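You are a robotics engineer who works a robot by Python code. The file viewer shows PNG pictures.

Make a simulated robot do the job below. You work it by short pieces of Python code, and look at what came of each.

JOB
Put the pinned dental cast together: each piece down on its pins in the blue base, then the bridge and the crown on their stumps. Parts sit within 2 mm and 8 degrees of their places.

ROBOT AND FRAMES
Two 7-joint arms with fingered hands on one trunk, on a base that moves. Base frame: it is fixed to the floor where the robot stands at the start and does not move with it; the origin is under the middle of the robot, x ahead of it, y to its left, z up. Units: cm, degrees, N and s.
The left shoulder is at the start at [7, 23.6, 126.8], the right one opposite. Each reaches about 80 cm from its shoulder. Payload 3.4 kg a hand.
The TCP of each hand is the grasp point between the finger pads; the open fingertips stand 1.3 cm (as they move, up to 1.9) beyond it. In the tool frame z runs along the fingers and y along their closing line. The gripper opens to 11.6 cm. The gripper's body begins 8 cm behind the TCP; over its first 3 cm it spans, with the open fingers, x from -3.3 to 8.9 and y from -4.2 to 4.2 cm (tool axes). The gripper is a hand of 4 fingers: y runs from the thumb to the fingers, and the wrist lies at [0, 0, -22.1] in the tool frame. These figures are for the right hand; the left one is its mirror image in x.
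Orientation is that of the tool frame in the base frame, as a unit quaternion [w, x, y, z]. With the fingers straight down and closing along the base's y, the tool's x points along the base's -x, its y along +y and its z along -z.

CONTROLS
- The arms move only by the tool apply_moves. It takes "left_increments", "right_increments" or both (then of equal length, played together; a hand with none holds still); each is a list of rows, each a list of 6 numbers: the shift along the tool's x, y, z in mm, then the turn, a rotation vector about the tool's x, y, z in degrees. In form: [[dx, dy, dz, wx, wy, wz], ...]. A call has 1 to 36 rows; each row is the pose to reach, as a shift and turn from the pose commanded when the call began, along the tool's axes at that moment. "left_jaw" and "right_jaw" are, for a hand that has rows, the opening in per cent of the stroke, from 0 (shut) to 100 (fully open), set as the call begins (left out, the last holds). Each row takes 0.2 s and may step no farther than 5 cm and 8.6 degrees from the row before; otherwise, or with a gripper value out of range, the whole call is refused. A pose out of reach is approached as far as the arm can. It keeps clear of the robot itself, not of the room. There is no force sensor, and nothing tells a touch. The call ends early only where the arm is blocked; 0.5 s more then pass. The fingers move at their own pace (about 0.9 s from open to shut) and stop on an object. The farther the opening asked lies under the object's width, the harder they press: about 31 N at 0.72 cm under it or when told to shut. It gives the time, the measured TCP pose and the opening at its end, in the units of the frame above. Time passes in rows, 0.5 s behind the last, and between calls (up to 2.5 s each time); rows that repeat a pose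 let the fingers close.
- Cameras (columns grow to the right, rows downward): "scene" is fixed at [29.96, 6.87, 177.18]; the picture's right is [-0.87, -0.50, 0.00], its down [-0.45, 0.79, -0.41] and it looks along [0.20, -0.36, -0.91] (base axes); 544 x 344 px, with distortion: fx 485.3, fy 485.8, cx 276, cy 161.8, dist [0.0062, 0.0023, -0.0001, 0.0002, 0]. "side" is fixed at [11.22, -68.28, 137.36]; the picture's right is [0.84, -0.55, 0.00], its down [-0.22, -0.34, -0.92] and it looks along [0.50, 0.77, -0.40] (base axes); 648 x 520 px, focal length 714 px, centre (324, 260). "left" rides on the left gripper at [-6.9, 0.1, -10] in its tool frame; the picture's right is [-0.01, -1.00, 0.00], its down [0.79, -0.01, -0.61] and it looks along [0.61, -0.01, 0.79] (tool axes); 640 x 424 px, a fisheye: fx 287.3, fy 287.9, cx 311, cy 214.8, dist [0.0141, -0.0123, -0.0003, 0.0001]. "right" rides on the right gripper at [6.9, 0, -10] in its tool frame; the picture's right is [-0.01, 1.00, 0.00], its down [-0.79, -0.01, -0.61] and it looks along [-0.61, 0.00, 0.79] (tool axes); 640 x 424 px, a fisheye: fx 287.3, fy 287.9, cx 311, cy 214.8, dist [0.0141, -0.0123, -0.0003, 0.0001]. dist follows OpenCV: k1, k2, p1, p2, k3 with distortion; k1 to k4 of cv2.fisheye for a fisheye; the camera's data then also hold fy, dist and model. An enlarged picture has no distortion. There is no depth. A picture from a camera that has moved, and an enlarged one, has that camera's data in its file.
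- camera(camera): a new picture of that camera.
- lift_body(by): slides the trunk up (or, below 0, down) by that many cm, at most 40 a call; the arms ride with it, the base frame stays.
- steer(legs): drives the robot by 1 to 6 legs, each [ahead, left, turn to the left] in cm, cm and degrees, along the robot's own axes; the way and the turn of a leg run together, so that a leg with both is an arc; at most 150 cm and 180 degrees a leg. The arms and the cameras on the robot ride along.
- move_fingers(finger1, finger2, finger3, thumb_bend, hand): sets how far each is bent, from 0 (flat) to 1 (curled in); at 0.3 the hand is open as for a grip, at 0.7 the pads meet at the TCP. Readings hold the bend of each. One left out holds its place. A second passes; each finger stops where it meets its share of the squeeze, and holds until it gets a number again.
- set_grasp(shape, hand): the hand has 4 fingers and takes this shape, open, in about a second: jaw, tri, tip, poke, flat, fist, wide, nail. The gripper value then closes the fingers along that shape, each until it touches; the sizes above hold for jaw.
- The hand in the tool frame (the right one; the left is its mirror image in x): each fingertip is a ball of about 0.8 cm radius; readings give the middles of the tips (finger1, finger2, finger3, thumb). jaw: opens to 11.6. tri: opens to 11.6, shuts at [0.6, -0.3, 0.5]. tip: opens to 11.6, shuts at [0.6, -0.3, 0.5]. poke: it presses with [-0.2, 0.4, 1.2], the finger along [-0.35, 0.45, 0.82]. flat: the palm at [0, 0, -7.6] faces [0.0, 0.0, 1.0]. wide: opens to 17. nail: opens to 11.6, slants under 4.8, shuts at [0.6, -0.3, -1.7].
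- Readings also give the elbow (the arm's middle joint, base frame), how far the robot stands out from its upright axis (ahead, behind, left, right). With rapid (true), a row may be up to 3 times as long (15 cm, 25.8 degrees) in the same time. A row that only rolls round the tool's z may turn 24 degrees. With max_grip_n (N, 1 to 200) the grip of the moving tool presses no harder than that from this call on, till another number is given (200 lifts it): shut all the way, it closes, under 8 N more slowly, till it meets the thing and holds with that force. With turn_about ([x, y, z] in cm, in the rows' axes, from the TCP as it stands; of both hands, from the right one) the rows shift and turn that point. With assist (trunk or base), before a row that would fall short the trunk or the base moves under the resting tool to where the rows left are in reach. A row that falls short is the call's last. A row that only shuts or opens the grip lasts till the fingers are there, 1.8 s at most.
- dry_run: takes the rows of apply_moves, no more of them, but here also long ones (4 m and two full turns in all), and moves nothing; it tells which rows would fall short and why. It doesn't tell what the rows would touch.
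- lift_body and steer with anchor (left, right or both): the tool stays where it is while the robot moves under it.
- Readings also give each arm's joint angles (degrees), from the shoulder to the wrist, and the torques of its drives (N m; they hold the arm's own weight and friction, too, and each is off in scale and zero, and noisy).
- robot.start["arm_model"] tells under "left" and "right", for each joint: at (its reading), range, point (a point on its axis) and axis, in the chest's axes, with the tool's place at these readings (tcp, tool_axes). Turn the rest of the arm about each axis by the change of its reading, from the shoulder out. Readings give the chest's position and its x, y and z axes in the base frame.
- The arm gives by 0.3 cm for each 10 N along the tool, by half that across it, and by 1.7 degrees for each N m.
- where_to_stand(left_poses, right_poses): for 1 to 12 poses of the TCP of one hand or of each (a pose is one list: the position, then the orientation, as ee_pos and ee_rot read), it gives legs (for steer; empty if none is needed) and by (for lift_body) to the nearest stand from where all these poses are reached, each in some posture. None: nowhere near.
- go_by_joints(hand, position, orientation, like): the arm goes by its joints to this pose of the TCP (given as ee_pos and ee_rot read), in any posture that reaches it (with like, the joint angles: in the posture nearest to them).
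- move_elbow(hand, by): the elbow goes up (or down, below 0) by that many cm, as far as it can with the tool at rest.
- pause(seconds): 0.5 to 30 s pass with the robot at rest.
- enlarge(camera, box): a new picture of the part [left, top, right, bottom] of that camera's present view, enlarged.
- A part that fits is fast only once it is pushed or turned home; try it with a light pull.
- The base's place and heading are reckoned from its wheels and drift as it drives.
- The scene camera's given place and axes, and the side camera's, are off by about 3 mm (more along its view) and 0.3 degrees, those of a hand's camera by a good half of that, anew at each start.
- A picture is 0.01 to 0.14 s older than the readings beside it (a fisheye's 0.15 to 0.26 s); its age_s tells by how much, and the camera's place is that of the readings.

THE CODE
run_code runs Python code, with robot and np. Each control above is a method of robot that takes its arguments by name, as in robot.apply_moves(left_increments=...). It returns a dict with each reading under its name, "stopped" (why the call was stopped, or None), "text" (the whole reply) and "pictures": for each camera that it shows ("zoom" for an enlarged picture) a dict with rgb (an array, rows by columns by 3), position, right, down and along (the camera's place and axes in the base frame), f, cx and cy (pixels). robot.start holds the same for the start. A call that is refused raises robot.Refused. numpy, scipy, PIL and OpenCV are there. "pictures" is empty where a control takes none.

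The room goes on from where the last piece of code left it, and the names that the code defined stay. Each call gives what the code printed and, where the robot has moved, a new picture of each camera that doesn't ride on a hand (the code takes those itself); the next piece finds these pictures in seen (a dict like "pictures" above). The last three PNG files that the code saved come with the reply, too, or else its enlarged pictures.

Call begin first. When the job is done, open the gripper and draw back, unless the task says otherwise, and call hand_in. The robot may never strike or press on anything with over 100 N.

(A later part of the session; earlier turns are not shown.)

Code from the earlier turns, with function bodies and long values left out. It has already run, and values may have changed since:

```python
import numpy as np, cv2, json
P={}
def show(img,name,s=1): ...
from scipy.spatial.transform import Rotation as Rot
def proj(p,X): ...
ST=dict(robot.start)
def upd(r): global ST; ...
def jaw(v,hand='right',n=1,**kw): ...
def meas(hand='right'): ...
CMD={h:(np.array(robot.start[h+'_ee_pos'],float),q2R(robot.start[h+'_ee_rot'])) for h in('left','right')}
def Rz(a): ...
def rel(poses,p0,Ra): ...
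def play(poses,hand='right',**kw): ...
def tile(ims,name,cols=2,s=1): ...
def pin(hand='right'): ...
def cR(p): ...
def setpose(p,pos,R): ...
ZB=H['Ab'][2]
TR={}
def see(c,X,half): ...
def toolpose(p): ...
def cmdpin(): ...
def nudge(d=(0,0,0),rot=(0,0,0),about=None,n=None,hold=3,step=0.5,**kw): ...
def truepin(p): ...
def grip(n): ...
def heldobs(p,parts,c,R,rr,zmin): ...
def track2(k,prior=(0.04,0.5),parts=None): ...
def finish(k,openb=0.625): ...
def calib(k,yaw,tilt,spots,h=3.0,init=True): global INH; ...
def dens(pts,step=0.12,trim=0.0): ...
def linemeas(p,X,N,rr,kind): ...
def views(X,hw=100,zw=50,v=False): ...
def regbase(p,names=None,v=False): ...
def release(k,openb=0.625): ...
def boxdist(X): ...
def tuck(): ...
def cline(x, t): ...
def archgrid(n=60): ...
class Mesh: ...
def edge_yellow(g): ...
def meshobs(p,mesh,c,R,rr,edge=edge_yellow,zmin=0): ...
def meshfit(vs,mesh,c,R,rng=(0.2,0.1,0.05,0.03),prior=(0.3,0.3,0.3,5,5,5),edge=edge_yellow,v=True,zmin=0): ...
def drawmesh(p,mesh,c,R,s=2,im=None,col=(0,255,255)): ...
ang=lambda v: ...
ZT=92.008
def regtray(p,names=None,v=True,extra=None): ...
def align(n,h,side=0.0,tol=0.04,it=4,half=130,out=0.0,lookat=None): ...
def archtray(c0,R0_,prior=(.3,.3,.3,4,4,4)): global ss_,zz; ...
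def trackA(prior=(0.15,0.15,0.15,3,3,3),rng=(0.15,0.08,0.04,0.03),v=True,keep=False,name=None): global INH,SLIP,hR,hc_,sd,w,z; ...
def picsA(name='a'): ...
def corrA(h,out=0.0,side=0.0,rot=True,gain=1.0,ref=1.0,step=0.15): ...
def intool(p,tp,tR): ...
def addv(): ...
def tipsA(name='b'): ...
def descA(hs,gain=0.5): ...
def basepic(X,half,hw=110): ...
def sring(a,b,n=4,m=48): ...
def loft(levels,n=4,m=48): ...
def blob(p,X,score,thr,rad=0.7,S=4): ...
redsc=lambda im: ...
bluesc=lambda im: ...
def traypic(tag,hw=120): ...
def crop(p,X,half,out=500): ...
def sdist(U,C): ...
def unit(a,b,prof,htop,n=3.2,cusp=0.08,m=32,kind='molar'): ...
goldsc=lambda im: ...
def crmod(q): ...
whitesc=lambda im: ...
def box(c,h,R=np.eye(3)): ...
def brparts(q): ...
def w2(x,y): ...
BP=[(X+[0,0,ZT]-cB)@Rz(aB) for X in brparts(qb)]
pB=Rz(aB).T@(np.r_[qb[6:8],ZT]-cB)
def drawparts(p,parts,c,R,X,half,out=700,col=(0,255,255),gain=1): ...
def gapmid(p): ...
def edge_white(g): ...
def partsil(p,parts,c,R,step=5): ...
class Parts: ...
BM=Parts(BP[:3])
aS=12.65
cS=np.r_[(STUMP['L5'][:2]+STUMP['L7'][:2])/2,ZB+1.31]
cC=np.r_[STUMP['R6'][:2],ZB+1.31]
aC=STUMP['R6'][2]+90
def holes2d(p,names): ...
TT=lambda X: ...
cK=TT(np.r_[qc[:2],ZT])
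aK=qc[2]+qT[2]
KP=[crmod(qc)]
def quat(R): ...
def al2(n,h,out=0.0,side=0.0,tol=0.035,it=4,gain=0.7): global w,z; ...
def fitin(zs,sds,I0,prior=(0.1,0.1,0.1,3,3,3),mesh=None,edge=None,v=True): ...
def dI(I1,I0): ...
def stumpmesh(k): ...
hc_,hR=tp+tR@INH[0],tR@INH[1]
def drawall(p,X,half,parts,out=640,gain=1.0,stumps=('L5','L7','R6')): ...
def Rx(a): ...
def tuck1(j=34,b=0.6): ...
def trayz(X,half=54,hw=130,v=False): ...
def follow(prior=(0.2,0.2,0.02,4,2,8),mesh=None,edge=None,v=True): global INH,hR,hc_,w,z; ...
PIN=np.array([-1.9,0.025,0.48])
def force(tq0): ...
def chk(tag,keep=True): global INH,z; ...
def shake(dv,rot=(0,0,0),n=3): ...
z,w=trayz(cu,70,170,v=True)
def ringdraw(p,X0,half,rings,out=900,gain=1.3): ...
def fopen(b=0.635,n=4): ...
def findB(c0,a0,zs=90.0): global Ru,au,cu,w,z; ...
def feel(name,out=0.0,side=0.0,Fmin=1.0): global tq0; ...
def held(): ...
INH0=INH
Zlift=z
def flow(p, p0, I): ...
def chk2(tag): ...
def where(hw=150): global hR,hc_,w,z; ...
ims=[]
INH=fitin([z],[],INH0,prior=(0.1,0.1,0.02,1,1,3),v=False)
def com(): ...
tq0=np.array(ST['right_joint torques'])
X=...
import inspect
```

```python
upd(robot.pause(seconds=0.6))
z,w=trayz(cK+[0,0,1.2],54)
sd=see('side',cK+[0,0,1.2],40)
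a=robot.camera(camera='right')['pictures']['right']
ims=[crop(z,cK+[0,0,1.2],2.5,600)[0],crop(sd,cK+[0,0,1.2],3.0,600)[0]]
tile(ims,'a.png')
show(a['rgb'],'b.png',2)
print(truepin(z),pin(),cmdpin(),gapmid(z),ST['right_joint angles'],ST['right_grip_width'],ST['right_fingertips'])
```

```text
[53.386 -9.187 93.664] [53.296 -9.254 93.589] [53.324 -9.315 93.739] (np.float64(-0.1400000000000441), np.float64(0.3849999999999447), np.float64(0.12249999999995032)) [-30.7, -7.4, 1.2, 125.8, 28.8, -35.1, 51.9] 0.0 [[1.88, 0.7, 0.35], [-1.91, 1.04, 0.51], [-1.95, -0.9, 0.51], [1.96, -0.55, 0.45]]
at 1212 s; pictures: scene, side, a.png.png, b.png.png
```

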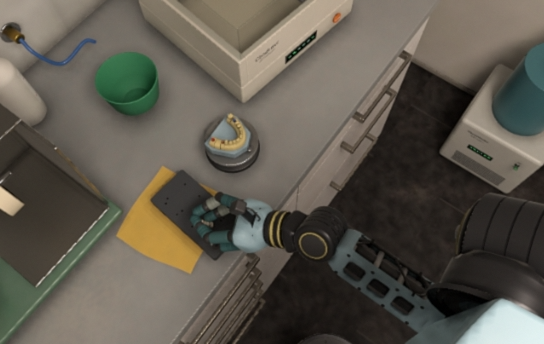

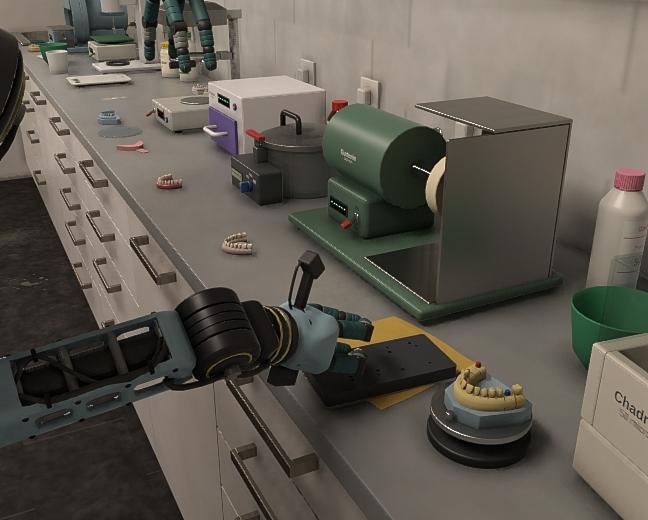

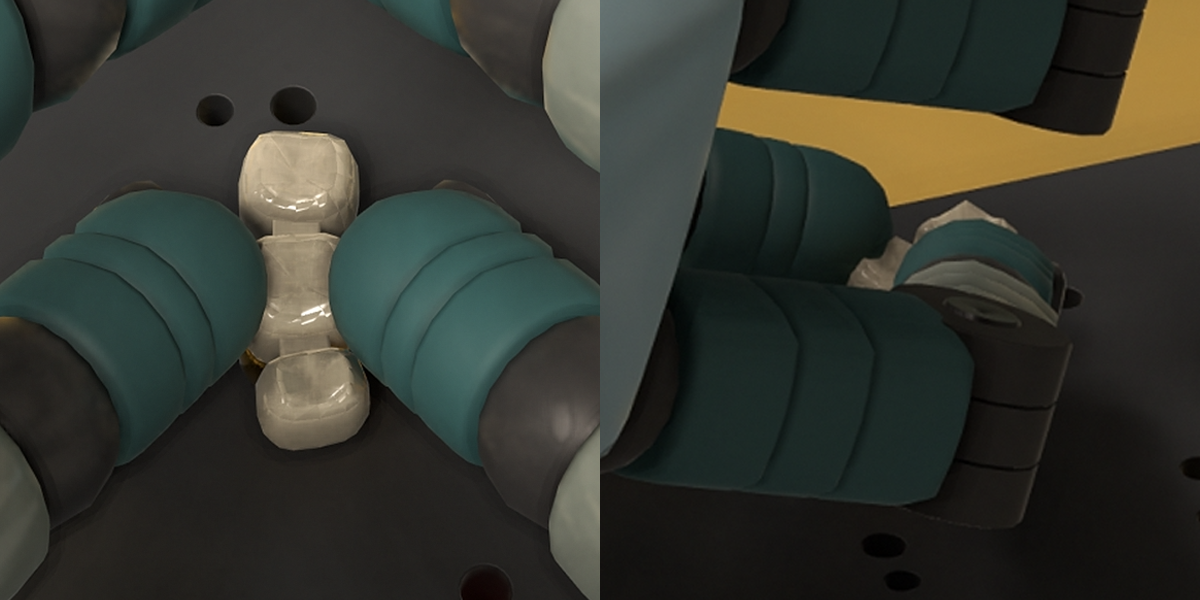

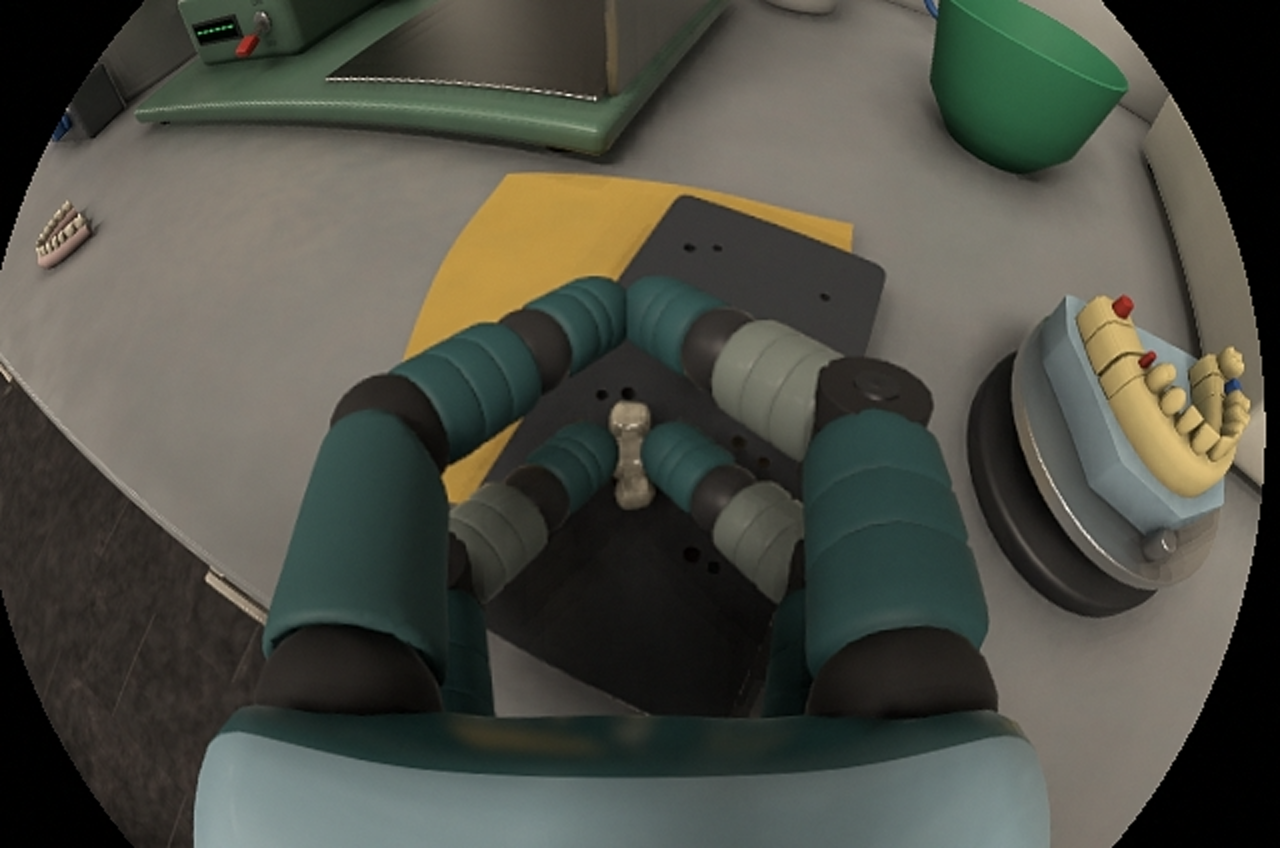

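```python
Y=np.array(BP[1])
for h in np.unique(Y[:,2].round(2))[::1]:
    m=np.abs(Y[:,2]-h)<0.006
    if m.sum()>5: print(h,m.sum(),Y[m,1].min().round(2),Y[m,1].max().round(2),Y[m,0].min().round(2),Y[m,0].max().round(2))
jaw(12,n=5,max_grip_n=3)
upd(robot.pause(seconds=0.6))
z,w=trayz(cK+[0,0,1.2],54)
sd=see('side',cK+[0,0,1.2],40)
ims=[crop(z,cK+[0,0,1.2],2.5,600)[0],crop(sd,cK+[0,0,1.2],3.0,600)[0]]
tile(ims,'a')
print(truepin(z),pin(),cmdpin(),gapmid(z),ST['right_grip_width'],ST['right_fingertips'])
```

```text
0.0 32 -0.37 0.49 -0.49 0.35
0.15 32 -0.43 0.55 -0.55 0.41
0.34 32 -0.45 0.57 -0.56 0.43
0.53 32 -0.47 0.59 -0.58 0.45
0.69 32 -0.43 0.55 -0.55 0.41
0.81 32 -0.31 0.43 -0.43 0.29
[53.388 -9.189 93.652] [53.306 -9.254 93.559] [53.324 -9.315 93.739] (np.float64(-0.7250000000000316), np.float64(0.7199999999999376), np.float64(-0.00250000000004702)) 1.36 [[1.9, 1.53, 0.48], [-1.93, 1.49, 0.51], [-1.94, -1.55, 0.44], [1.88, -1.52, 0.45]]
at 1215 s; pictures: scene, side, a.png
```

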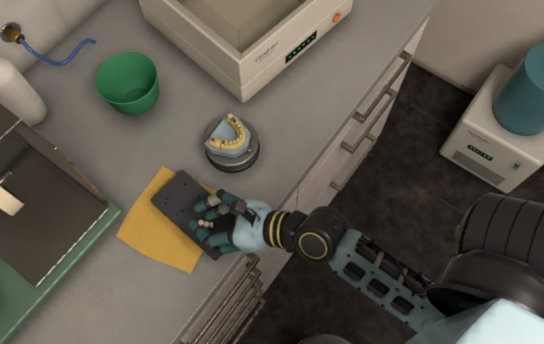

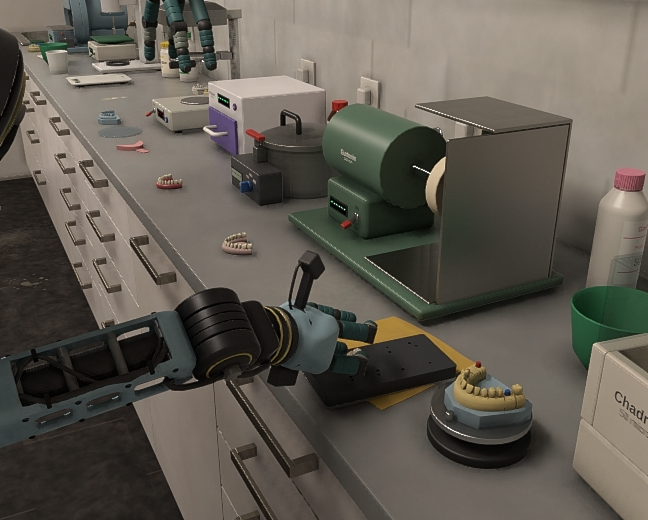

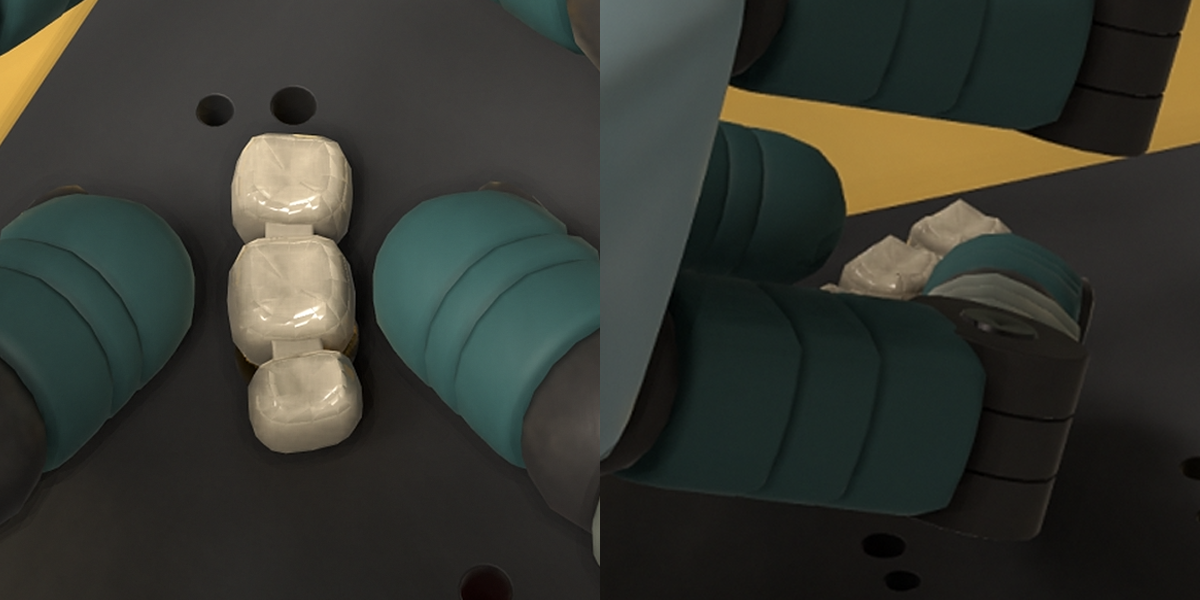

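```python
tp,tR=toolpose(z);c0,R0_=tp+tR@INH[0],tR@INH[1]
c0=np.r_[c0[:2],ZT+0.87]
for vs in ([z],[z,sd]):
    c_,R_=meshfit(vs,BM,c0,R0_,(0.2,0.1,0.05,0.03),(0.3,0.3,0.02,4,4,6),edge=edge_white)
    print(c_,np.degrees(Rot.from_matrix(R_).as_rotvec()))
cu,Ru=meshfit([z],BM,c0,Rz(18),(0.2,0.1,0.05,0.03),(0.3,0.3,0.01,2,2,6),edge=edge_white);print(cu,np.degrees(Rot.from_matrix(Ru).as_rotvec()))
au=np.degrees(np.arctan2(Ru[1,0],Ru[0,0]))
tile([drawparts(z,BP[:3],cu,Ru,cK+[0,0,1.2],2.2,600),drawparts(sd,BP[:3],cu,Ru,cK+[0,0,1.2],2.5,600)],'a')
TR['bridge']=(np.r_[(cu+Ru@pB)[:2],ZT+0.87],au)
print(TR['bridge'],Rz(au).T@(truepin(z)-TR['bridge'][0]))
print('hand az',np.degrees(np.arctan2(tR[1,2],tR[0,2])), tR.round(3))
```

```text
meshfit [(166, 0.005, 0.007)]
[53.546 -9.263 92.861] [-1.418 -1.262 18.216]
meshfit [(167, 0.004, 0.007), (64, 0.013, 0.016)]
[53.567 -9.257 92.813] [-1.035 -1.152 17.96 ]
meshfit [(166, 0.007, 0.007)]
[53.538 -9.261 92.874] [-0.855 -0.944 18.167]
(array([53.455, -9.226, 92.878]), np.float64(18.174198325568504)) [-0.051  0.056  0.774]
hand az 15.528201312243684 [[ 0.392  0.268  0.88 ]
 [ 0.109 -0.964  0.245]
 [ 0.914 -0.    -0.407]]
at 1215 s; pictures: a.png
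```

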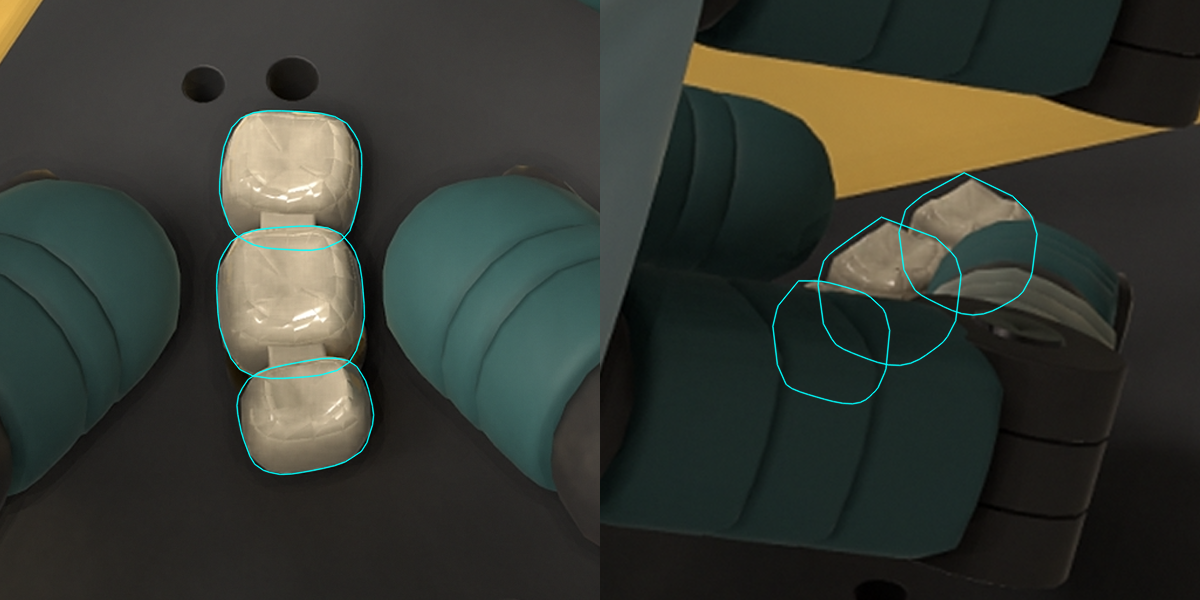

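```python
d=al2('bridge',0.46,out=0.02,side=-0.025,tol=0.025,it=5)
sd=see('side',cK+[0,0,1.2],40)
print(gapmid(z))
tile([drawparts(z,BP[:3],cu,Ru,cK+[0,0,1.2],2.2,600),drawparts(sd,BP[:3],cu,Ru,cK+[0,0,1.2],3.5,600)],'a')
```

```text
pinch in part frame [-0.047  0.057  0.768] read h 0.68 cmd 0.86 tq [1.5, -1.36, -1.14, 5.24, 0.26, 0.6, -0.03]
pinch in part frame [-0.013 -0.033  0.528] read h 0.52 cmd 0.55 tq [1.45, -1.25, -1.1, 5.25, 0.27, 0.59, -0.03]
pinch in part frame [ 0.004 -0.026  0.485] read h 0.48 cmd 0.5 tq [1.53, -1.38, -1.11, 5.28, 0.26, 0.58, -0.03]
pinch in part frame [ 0.023 -0.016  0.439] read h 0.38 cmd 0.49 tq [1.52, -1.21, -1.08, 5.27, 0.26, 0.6, -0.03]
(np.float64(-0.7300000000000315), np.float64(0.7199999999999376), np.float64(-0.005000000000046967))
at 1221 s; pictures: scene, side, a.png
```

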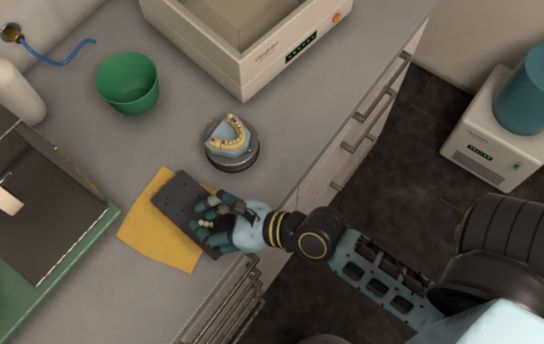

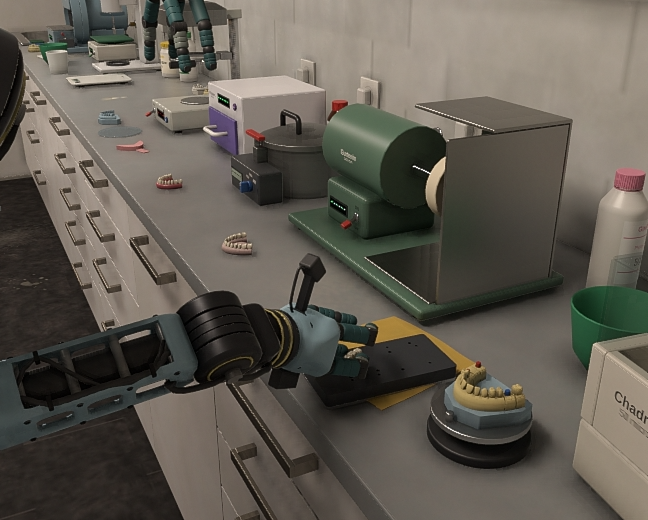

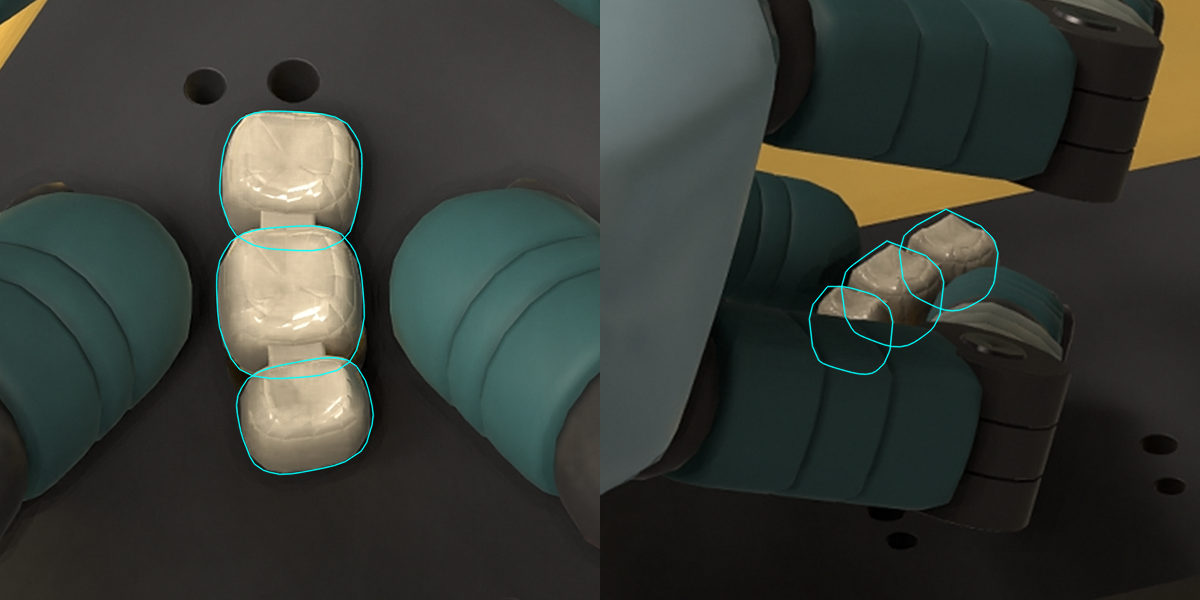

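```python
zopen=z;Iopen=(lambda tp,tR:(tR.T@(np.r_[cu[:2],92.85]-tp),tR.T@Ru))(*toolpose(z))
jaw(0,n=7,max_grip_n=3)
upd(robot.pause(seconds=0.6))
z,w=trayz(cK+[0,0,1.2],54);sd=see('side',cK+[0,0,1.2],40)
print(gapmid(z),ST['right_fingertips'],Rz(au).T@(truepin(z)-TR['bridge'][0]))
c_,R_=meshfit([z],BM,cu,Ru,(0.2,0.1,0.05,0.03),(0.3,0.3,0.02,5,5,6),edge=edge_white);print(c_,np.degrees(Rot.from_matrix(R_).as_rotvec()))
c2,R2=meshfit([z,sd],BM,cu,Ru,(0.2,0.1,0.05,0.03),(0.3,0.3,0.2,5,5,6),edge=edge_white);print(c2,np.degrees(Rot.from_matrix(R2).as_rotvec()))
tile([drawparts(z,BP[:3],c_,R_,cK+[0,0,1.2],2.2,600),drawparts(sd,BP[:3],c_,R_,cK+[0,0,1.2],3.5,600)],'a')
```

```text
(np.float64(-0.39000000000003876), np.float64(0.43499999999994365), np.float64(0.022499999999952447)) [[1.96, 0.62, 0.47], [-1.94, 1.17, 0.44], [-1.87, -1.06, 0.51], [1.91, -0.7, 0.32]] [ 0.016 -0.015  0.447]
meshfit [(121, 0.006, 0.007)]
[53.593 -9.235 92.866] [ 1.657 -0.12  24.832]
meshfit [(121, 0.003, 0.01), (65, -0.002, 0.008)]
[53.641 -9.236 92.779] [-0.39  -1.22  24.439]
at 1224 s; pictures: scene, side, a.png
```

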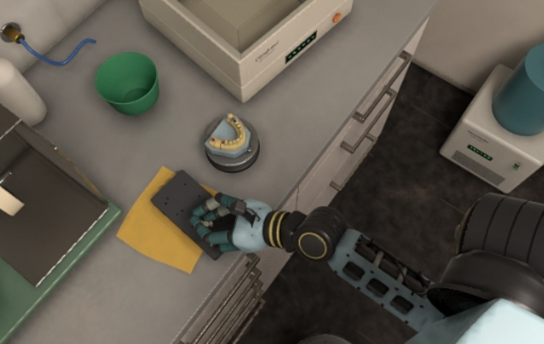

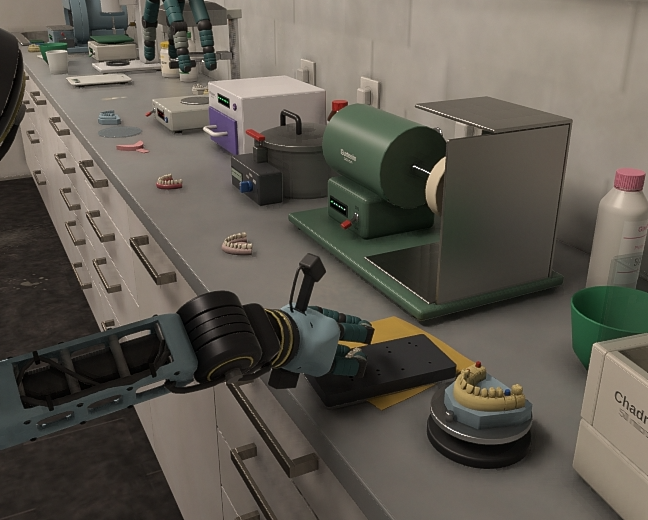

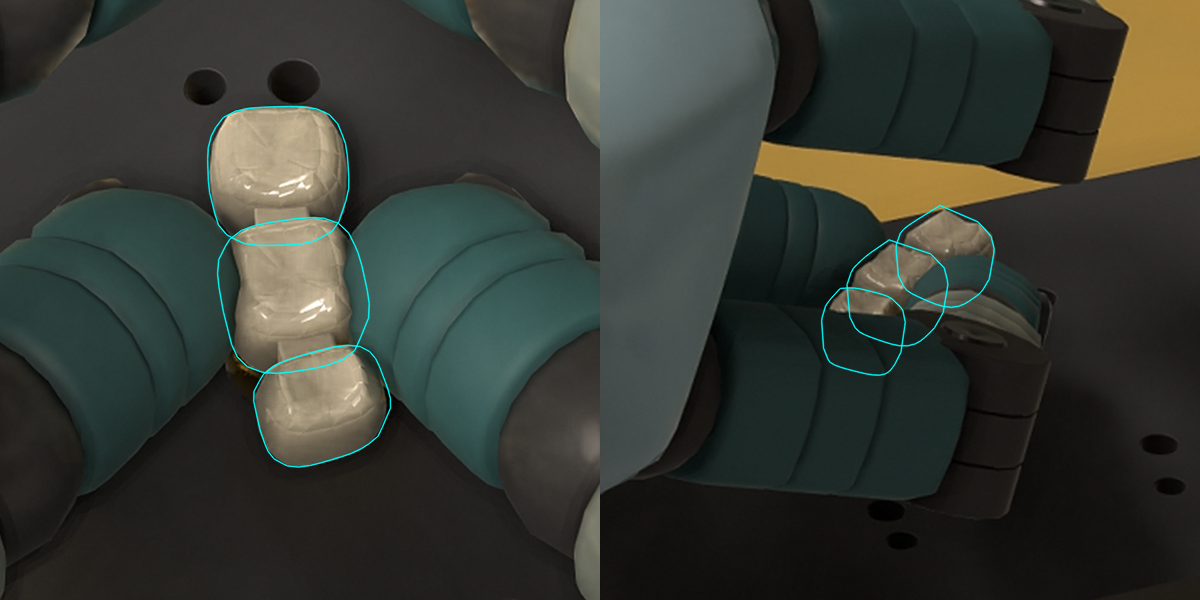

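```python
tp,tR=toolpose(z)
cm=np.r_[c_[:2]+[0.02,0],92.83];Rm=Rot.from_rotvec((Rot.from_matrix(R_).as_rotvec()+Rot.from_matrix(R2).as_rotvec())/2).as_matrix()
INH=(tR.T@(cm-tp),tR.T@Rm);INH0=INH;Zlift=z
nudge([0,0,0.45],step=0.1)
ims=[chk2('lift')]
print(ST['right_joint angles'])
nudge(rot=[0,0,-3],n=6);ims.append(chk2('yaw-3'))
nudge(rot=[0,0,-3],n=6);ims.append(chk2('yaw-6'))
print(ST['right_joint angles'])
tile(ims,'a',3)
```

```text
lift (array([ 0.029,  0.001, -0.071]), array([ 0.3, -1.4,  0.4])) [-0.385  0.43   0.022] h 3.73
      flow [-0.003  0.011  0.997  0.134  0.933]
[-30.6, -7.4, 1.3, 125.9, 28.8, -35.3, 51.9]
yaw-3 (array([ 0.042, -0.013, -0.098]), array([-1.1, -1.9,  0.5])) [-0.38   0.425  0.022] h 3.84
      flow [-0.003  0.012  0.997  0.585  0.904]
yaw-6 (array([ 0.034, -0.005, -0.089]), array([-0.6, -1.6,  1.1])) [-0.38   0.425  0.022] h 3.7
      flow [-0.004  0.014  0.999  1.118  0.897]
[-31.7, -7.6, -2.6, 126.1, 14.1, -30.9, 66.0]
at 1231 s; pictures: scene, side, a.png
```

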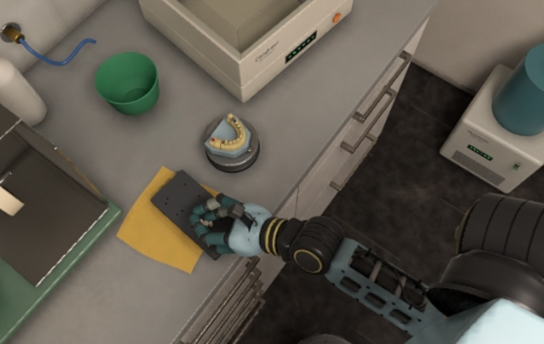

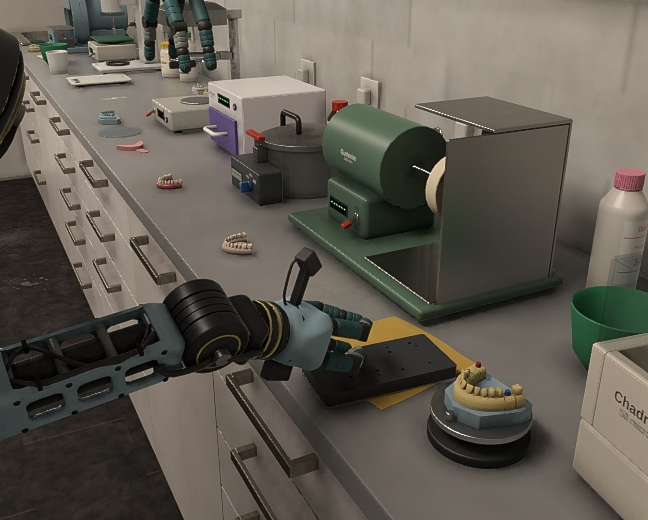

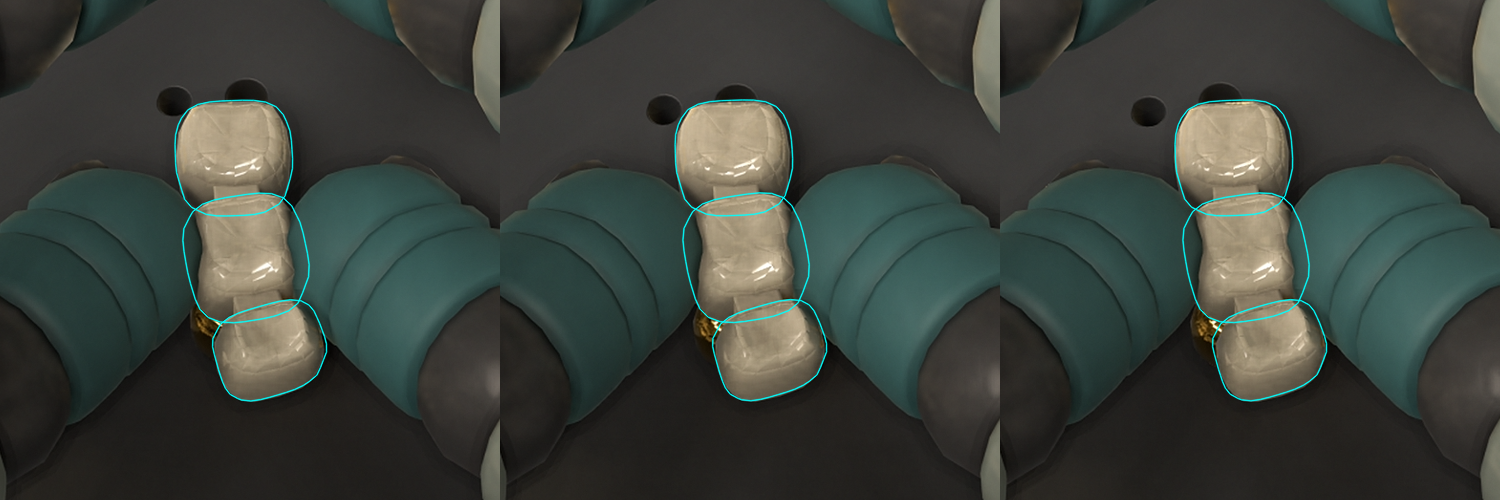

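```python
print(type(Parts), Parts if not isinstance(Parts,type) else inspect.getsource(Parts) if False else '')
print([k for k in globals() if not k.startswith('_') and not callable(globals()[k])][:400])
print(list(P.keys()))
tp,tR=meas()
zf=see('right',pin(),200)
t=intool(zf,tp,tR)
im=zf['rgb'].copy()
print(im.shape)
for xx,col in((-1.9,(0,255,255)),):
    for y in np.arange(-6,6.1,1):
        for zz in np.arange(-6,2.1,1):
            u=proj(t,np.array([xx,y,zz]))
            if 0<u[0]<im.shape[1] and 0<u[1]<im.shape[0]:
                cv2.circle(im,tuple(u.astype(int)),2,col if (y%2 or zz%2) else (255,0,0),-1)
show(im,'a',1.5)
```

```text
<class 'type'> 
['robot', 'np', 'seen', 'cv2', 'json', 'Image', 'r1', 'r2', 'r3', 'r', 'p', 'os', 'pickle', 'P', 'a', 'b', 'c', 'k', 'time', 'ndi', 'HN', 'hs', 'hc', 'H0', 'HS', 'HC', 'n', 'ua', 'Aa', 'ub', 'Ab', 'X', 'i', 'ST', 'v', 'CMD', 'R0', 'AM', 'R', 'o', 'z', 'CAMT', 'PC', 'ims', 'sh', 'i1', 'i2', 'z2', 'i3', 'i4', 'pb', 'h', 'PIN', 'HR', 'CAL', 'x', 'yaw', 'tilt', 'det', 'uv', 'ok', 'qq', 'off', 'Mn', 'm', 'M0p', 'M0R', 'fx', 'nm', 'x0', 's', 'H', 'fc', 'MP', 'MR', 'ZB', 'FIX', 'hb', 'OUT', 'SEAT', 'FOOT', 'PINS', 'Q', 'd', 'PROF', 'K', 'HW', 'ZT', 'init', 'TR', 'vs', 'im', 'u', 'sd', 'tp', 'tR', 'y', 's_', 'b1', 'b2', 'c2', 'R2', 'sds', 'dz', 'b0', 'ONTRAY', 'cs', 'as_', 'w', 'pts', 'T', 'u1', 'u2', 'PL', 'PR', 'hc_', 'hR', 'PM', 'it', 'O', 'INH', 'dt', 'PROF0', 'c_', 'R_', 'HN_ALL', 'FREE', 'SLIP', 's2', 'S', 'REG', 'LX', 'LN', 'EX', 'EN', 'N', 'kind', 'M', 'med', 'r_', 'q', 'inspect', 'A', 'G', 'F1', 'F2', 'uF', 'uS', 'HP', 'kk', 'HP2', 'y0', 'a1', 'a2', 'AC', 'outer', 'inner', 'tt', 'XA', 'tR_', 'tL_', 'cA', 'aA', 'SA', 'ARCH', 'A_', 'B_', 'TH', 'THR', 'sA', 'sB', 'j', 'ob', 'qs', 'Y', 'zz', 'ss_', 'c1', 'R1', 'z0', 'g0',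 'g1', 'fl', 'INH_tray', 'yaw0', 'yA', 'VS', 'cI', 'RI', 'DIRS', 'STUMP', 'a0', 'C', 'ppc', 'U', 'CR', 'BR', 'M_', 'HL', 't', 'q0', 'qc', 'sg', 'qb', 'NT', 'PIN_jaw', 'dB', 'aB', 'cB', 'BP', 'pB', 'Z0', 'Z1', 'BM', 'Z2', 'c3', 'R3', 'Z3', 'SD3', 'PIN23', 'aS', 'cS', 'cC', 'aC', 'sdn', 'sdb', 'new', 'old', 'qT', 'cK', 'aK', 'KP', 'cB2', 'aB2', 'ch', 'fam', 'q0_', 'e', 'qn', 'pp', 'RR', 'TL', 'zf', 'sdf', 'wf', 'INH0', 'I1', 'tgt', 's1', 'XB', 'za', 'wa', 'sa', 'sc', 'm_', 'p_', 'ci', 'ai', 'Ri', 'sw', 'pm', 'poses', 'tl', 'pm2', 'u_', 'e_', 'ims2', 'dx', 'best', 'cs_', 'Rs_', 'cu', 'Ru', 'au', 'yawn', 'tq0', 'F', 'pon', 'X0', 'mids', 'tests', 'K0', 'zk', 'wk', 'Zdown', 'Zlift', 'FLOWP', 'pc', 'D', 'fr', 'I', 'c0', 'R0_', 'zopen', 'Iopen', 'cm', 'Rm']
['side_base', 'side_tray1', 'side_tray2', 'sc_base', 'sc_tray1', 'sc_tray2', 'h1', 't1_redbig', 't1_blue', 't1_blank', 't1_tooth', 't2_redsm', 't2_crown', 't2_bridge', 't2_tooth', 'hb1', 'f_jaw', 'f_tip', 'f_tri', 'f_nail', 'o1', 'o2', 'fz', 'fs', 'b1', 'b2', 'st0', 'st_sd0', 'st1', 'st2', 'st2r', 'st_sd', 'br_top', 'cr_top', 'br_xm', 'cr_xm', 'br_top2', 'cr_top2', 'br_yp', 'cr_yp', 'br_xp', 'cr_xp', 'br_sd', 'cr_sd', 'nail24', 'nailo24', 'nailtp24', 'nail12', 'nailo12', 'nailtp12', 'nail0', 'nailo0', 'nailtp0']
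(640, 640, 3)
at 1231 s; pictures: a.png
```

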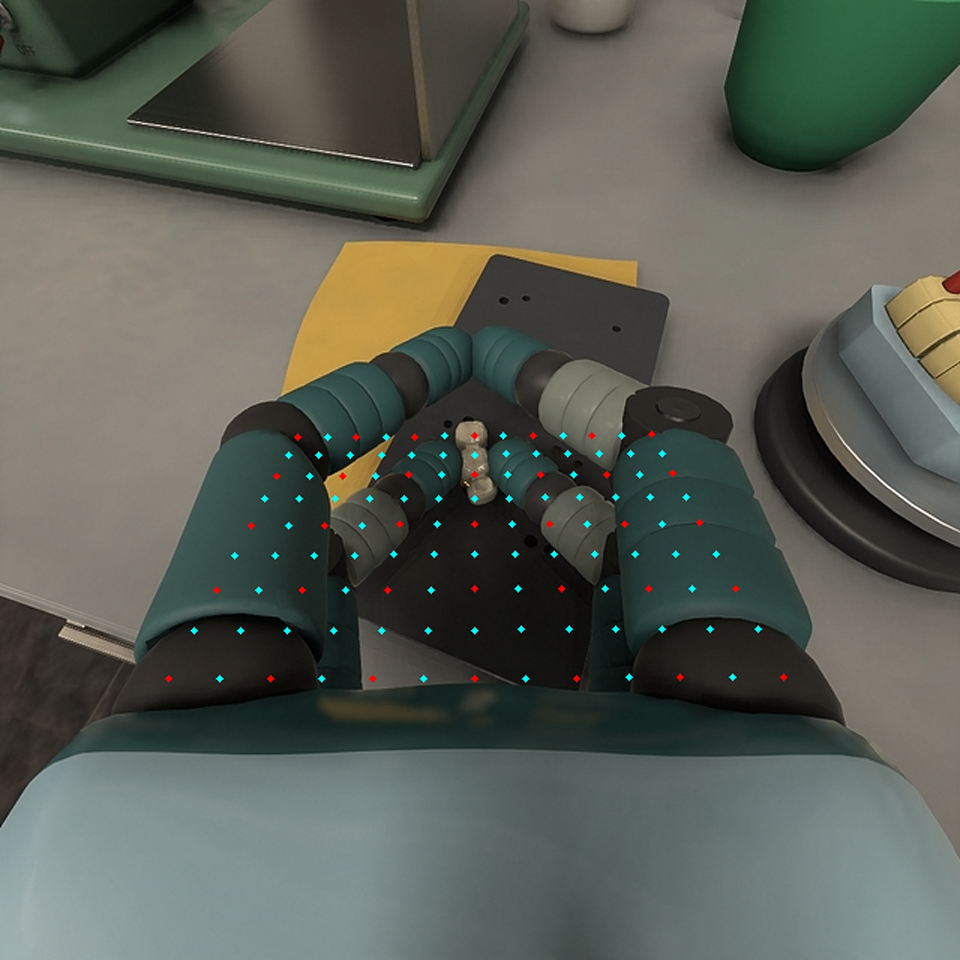

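```python
nudge(rot=[0,0,-3.8],n=8);ims=[chk2('yaw-9.8')]
nudge(rot=[0,0,-3.8],n=8);ims.append(chk2('yaw-13.6'))
print(ST['right_joint angles'])
follow(prior=(0.05,0.05,0.01,2,2,4))
print('rot',np.degrees(Rot.from_matrix(hR).as_rotvec()))
p0,Ra=CMD['right'];D=cS+[0,0,1.8]-hc_
ps=[(p0+[0,0,D[2]],Ra),(p0+D,Ra),(p0+D-[0,0,1.8],Ra)]
print(robot.dry_run(right_increments=rel(ps,p0,Ra))['text'][:600])
print([ (j['range']) for j in robot.start['arm_model']['right']['joints']] if 'joints' in robot.start['arm_model']['right'] else robot.start['arm_model']['right'])
tile(ims,'a',2)
```

```text
yaw-9.8 (array([ 0.03 , -0.019, -0.089]), array([-2.8, -1.3,  1.4])) [-0.375  0.425  0.025] h 3.74
      flow [-0.006  0.018  0.999  1.785  0.852]
yaw-13.6 (array([ 0.019, -0.006, -0.083]), array([-1.8, -1. ,  2.2])) [-0.375  0.42   0.022] h 3.71
      flow [-0.008  0.023  0.999  2.417  0.857]
[-32.4, -8.1, -7.6, 125.6, -9.7, -27.9, 88.6]
part [53.604 -9.276 93.258] az 13.3 shift [-0.02  0.   -0.  ] [-1.   0.7  2.2] pinch [53.492 -9.248 93.755] gap [-0.38  0.42  0.02]
rot [-0.385  0.146 13.281]
every row is in reach
right fingertips at the last pose, as now bent (base frame): [[60.8, -23.6, 100.5], [59.4, -24.1, 97.0], [59.3, -21.9, 97.0], [60.7, -22.3, 100.5]]
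{'at': [10.8, 126.42, 7.55, 121.54, -49.52, 86.59, 119.2], 'range': [[-66.0, 170.0], [-23.0, 147.0], [-147.0, 147.0], [2.0, 144.0], [-164.0, 164.0], [-115.0, 115.0], [-172.0, 172.0]], 'point': [[6.72, -16.82, 0.04], [6.72, -23.51, 0.04], [5.8, -30.11, 4.83], [6.38, -45.28, 16.84], [15.99, -42.4, 18.15], [33.98, -32.34, 16.98], [34.0, -32.34, 11.48]], 'axis': [[0.0, -1.0, 0.0008], [-0.9819, -0.0001, -0.1895], [-0.1125, -0.8043, 0.5835], [-0.2801, 0.5891, 0.7579], [0.8713, 0.4874, -0.0568], [-0.4883, 0.8727, -0.0023], [0.0035, -0.0007, -1.0]], 'slides': [False, False, False, False, False, False, False], 'tcp': [34.05, -32.35, -5.16], 'tool_axes': [[-1.0, -0.0005, -0.0035], [-0.0005, 1.0, -0.0007], [0.0035, -0.0007, -1.0]]}
at 1237 s; pictures: scene, side, a.png
```

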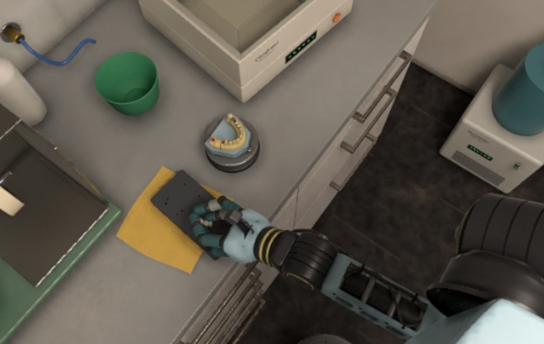

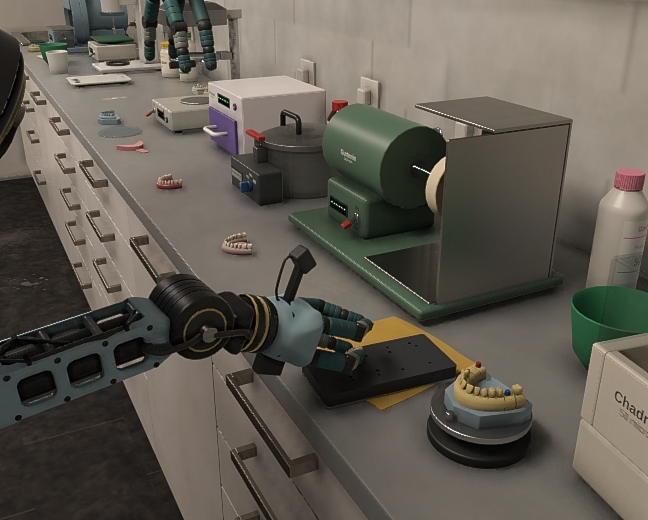

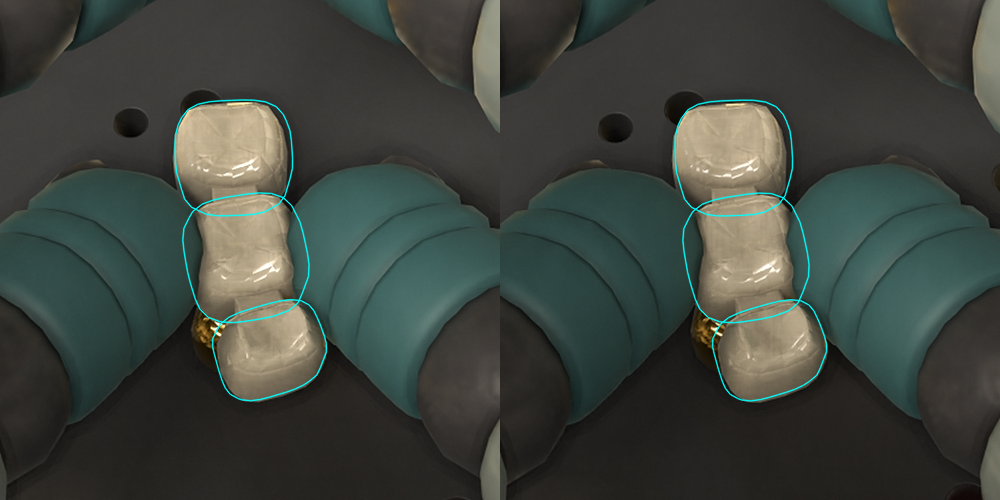

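```python
INH0=INH;Zlift=z
def glide(d,vmax=0.14,ramp=5,hold=3):
    # pure translation with soft start and stop
    d=np.array(d,float);L=np.linalg.norm(d);n=int(np.ceil(L/vmax))+ramp
    v=np.minimum(1,np.minimum(np.arange(1,n+1),np.arange(n,0,-1))/ramp);s=np.cumsum(v)/v.sum()
    p0,Ra=CMD['right'];ps=[(p0+d*t,Ra) for t in s];play(ps+[ps[-1]]*hold)
D=cS+[0,0,1.9]-hc_
glide([0,0,D[2]],0.2);ims=[chk2('up')]
glide(np.r_[D[:2]*0.2,0],0.15);ims.append(chk2('20%'))
print(ST['right_joint angles'])
tile(ims,'a',2)
```

```text
up (array([ 0.008, -0.006, -0.021]), array([-1.2, -0.5,  0.4])) [-0.37   0.42   0.025] h 8.83
      flow [0.004 0.003 1.    0.098 0.887]
20% (array([ 0.031, -0.01 , -0.072]), array([-0.3, -1.3,  0.7])) [-0.37   0.415  0.022] h 8.78
      flow [0.004 0.006 1.    0.354 0.881]
[-28.3, -1.6, -5.3, 134.1, -5.3, -40.0, 91.2]
at 1251 s; pictures: scene, side, a.png
```

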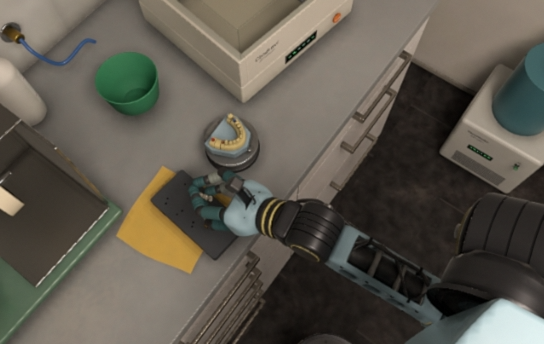

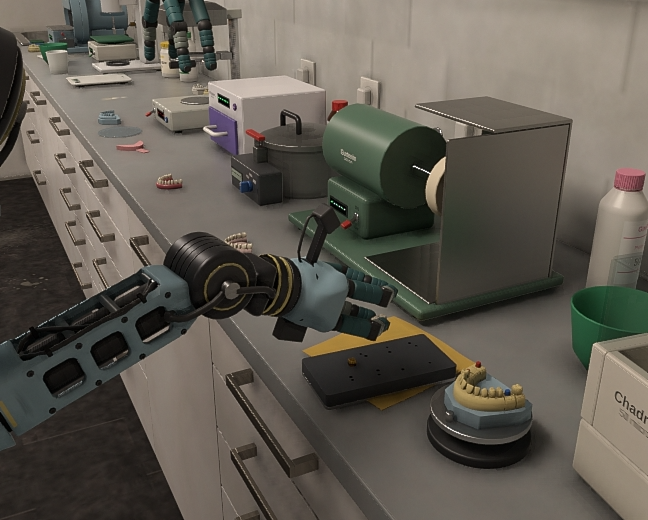

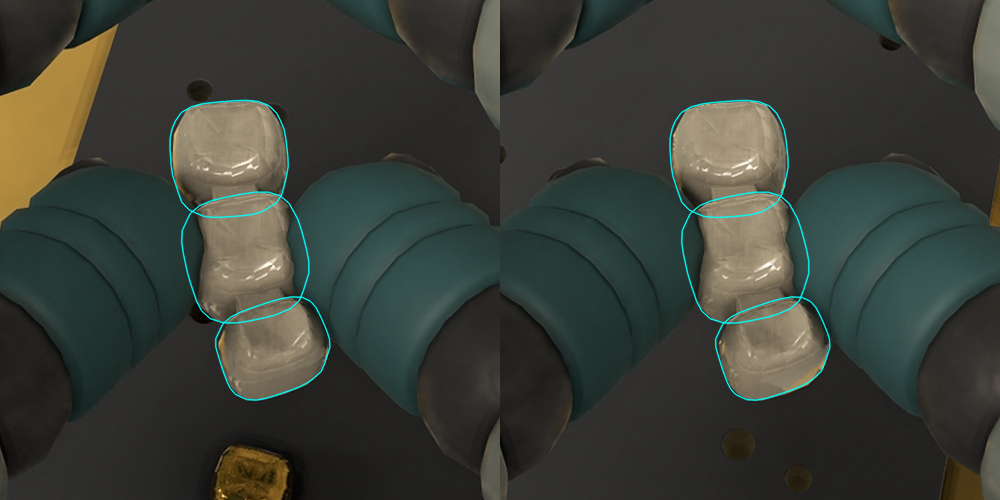

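```python
glide(np.r_[D[:2]*0.8,0],0.18);ims=[chk2('over')]
print(ST['right_joint angles'])
w,det=regbase(see('right',np.array([58.0,-25.5,ZB]),110),v=True)
z=setpose(see('right',cS+[0,0,1.2],54),w['position'],cR(w))
tp,tR=toolpose(z);hc_,hR=tp+tR@INH[0],tR@INH[1]
print(hc_-cS,np.degrees(Rot.from_matrix(Rz(aS).T@hR).as_rotvec()),truepin(z)-pin())
ims.append(drawall(z,cS+[0,0,1.2],3,BP[:3],640))
ims.append(w['rgb'])
tile(ims,'a',3)
```

```text
over (array([ 0.009, -0.003, -0.111]), array([1.4, 1.3, 1.2])) [-0.355  0.4    0.022] h 8.99
      flow [-0.005  0.02   0.997  1.098  0.566]
[-19.1, 17.3, 8.9, 124.0, 19.1, -39.8, 90.8]
regbase holes 0 line 0 edge 53 [ 0.209  0.056 -0.116 -0.023  0.04   0.114]
[ 0.042 -0.113  1.839] [-0.33   0.237  0.652] [ 0.207  0.059 -0.117]
at 1268 s; pictures: scene, side, a.png
```

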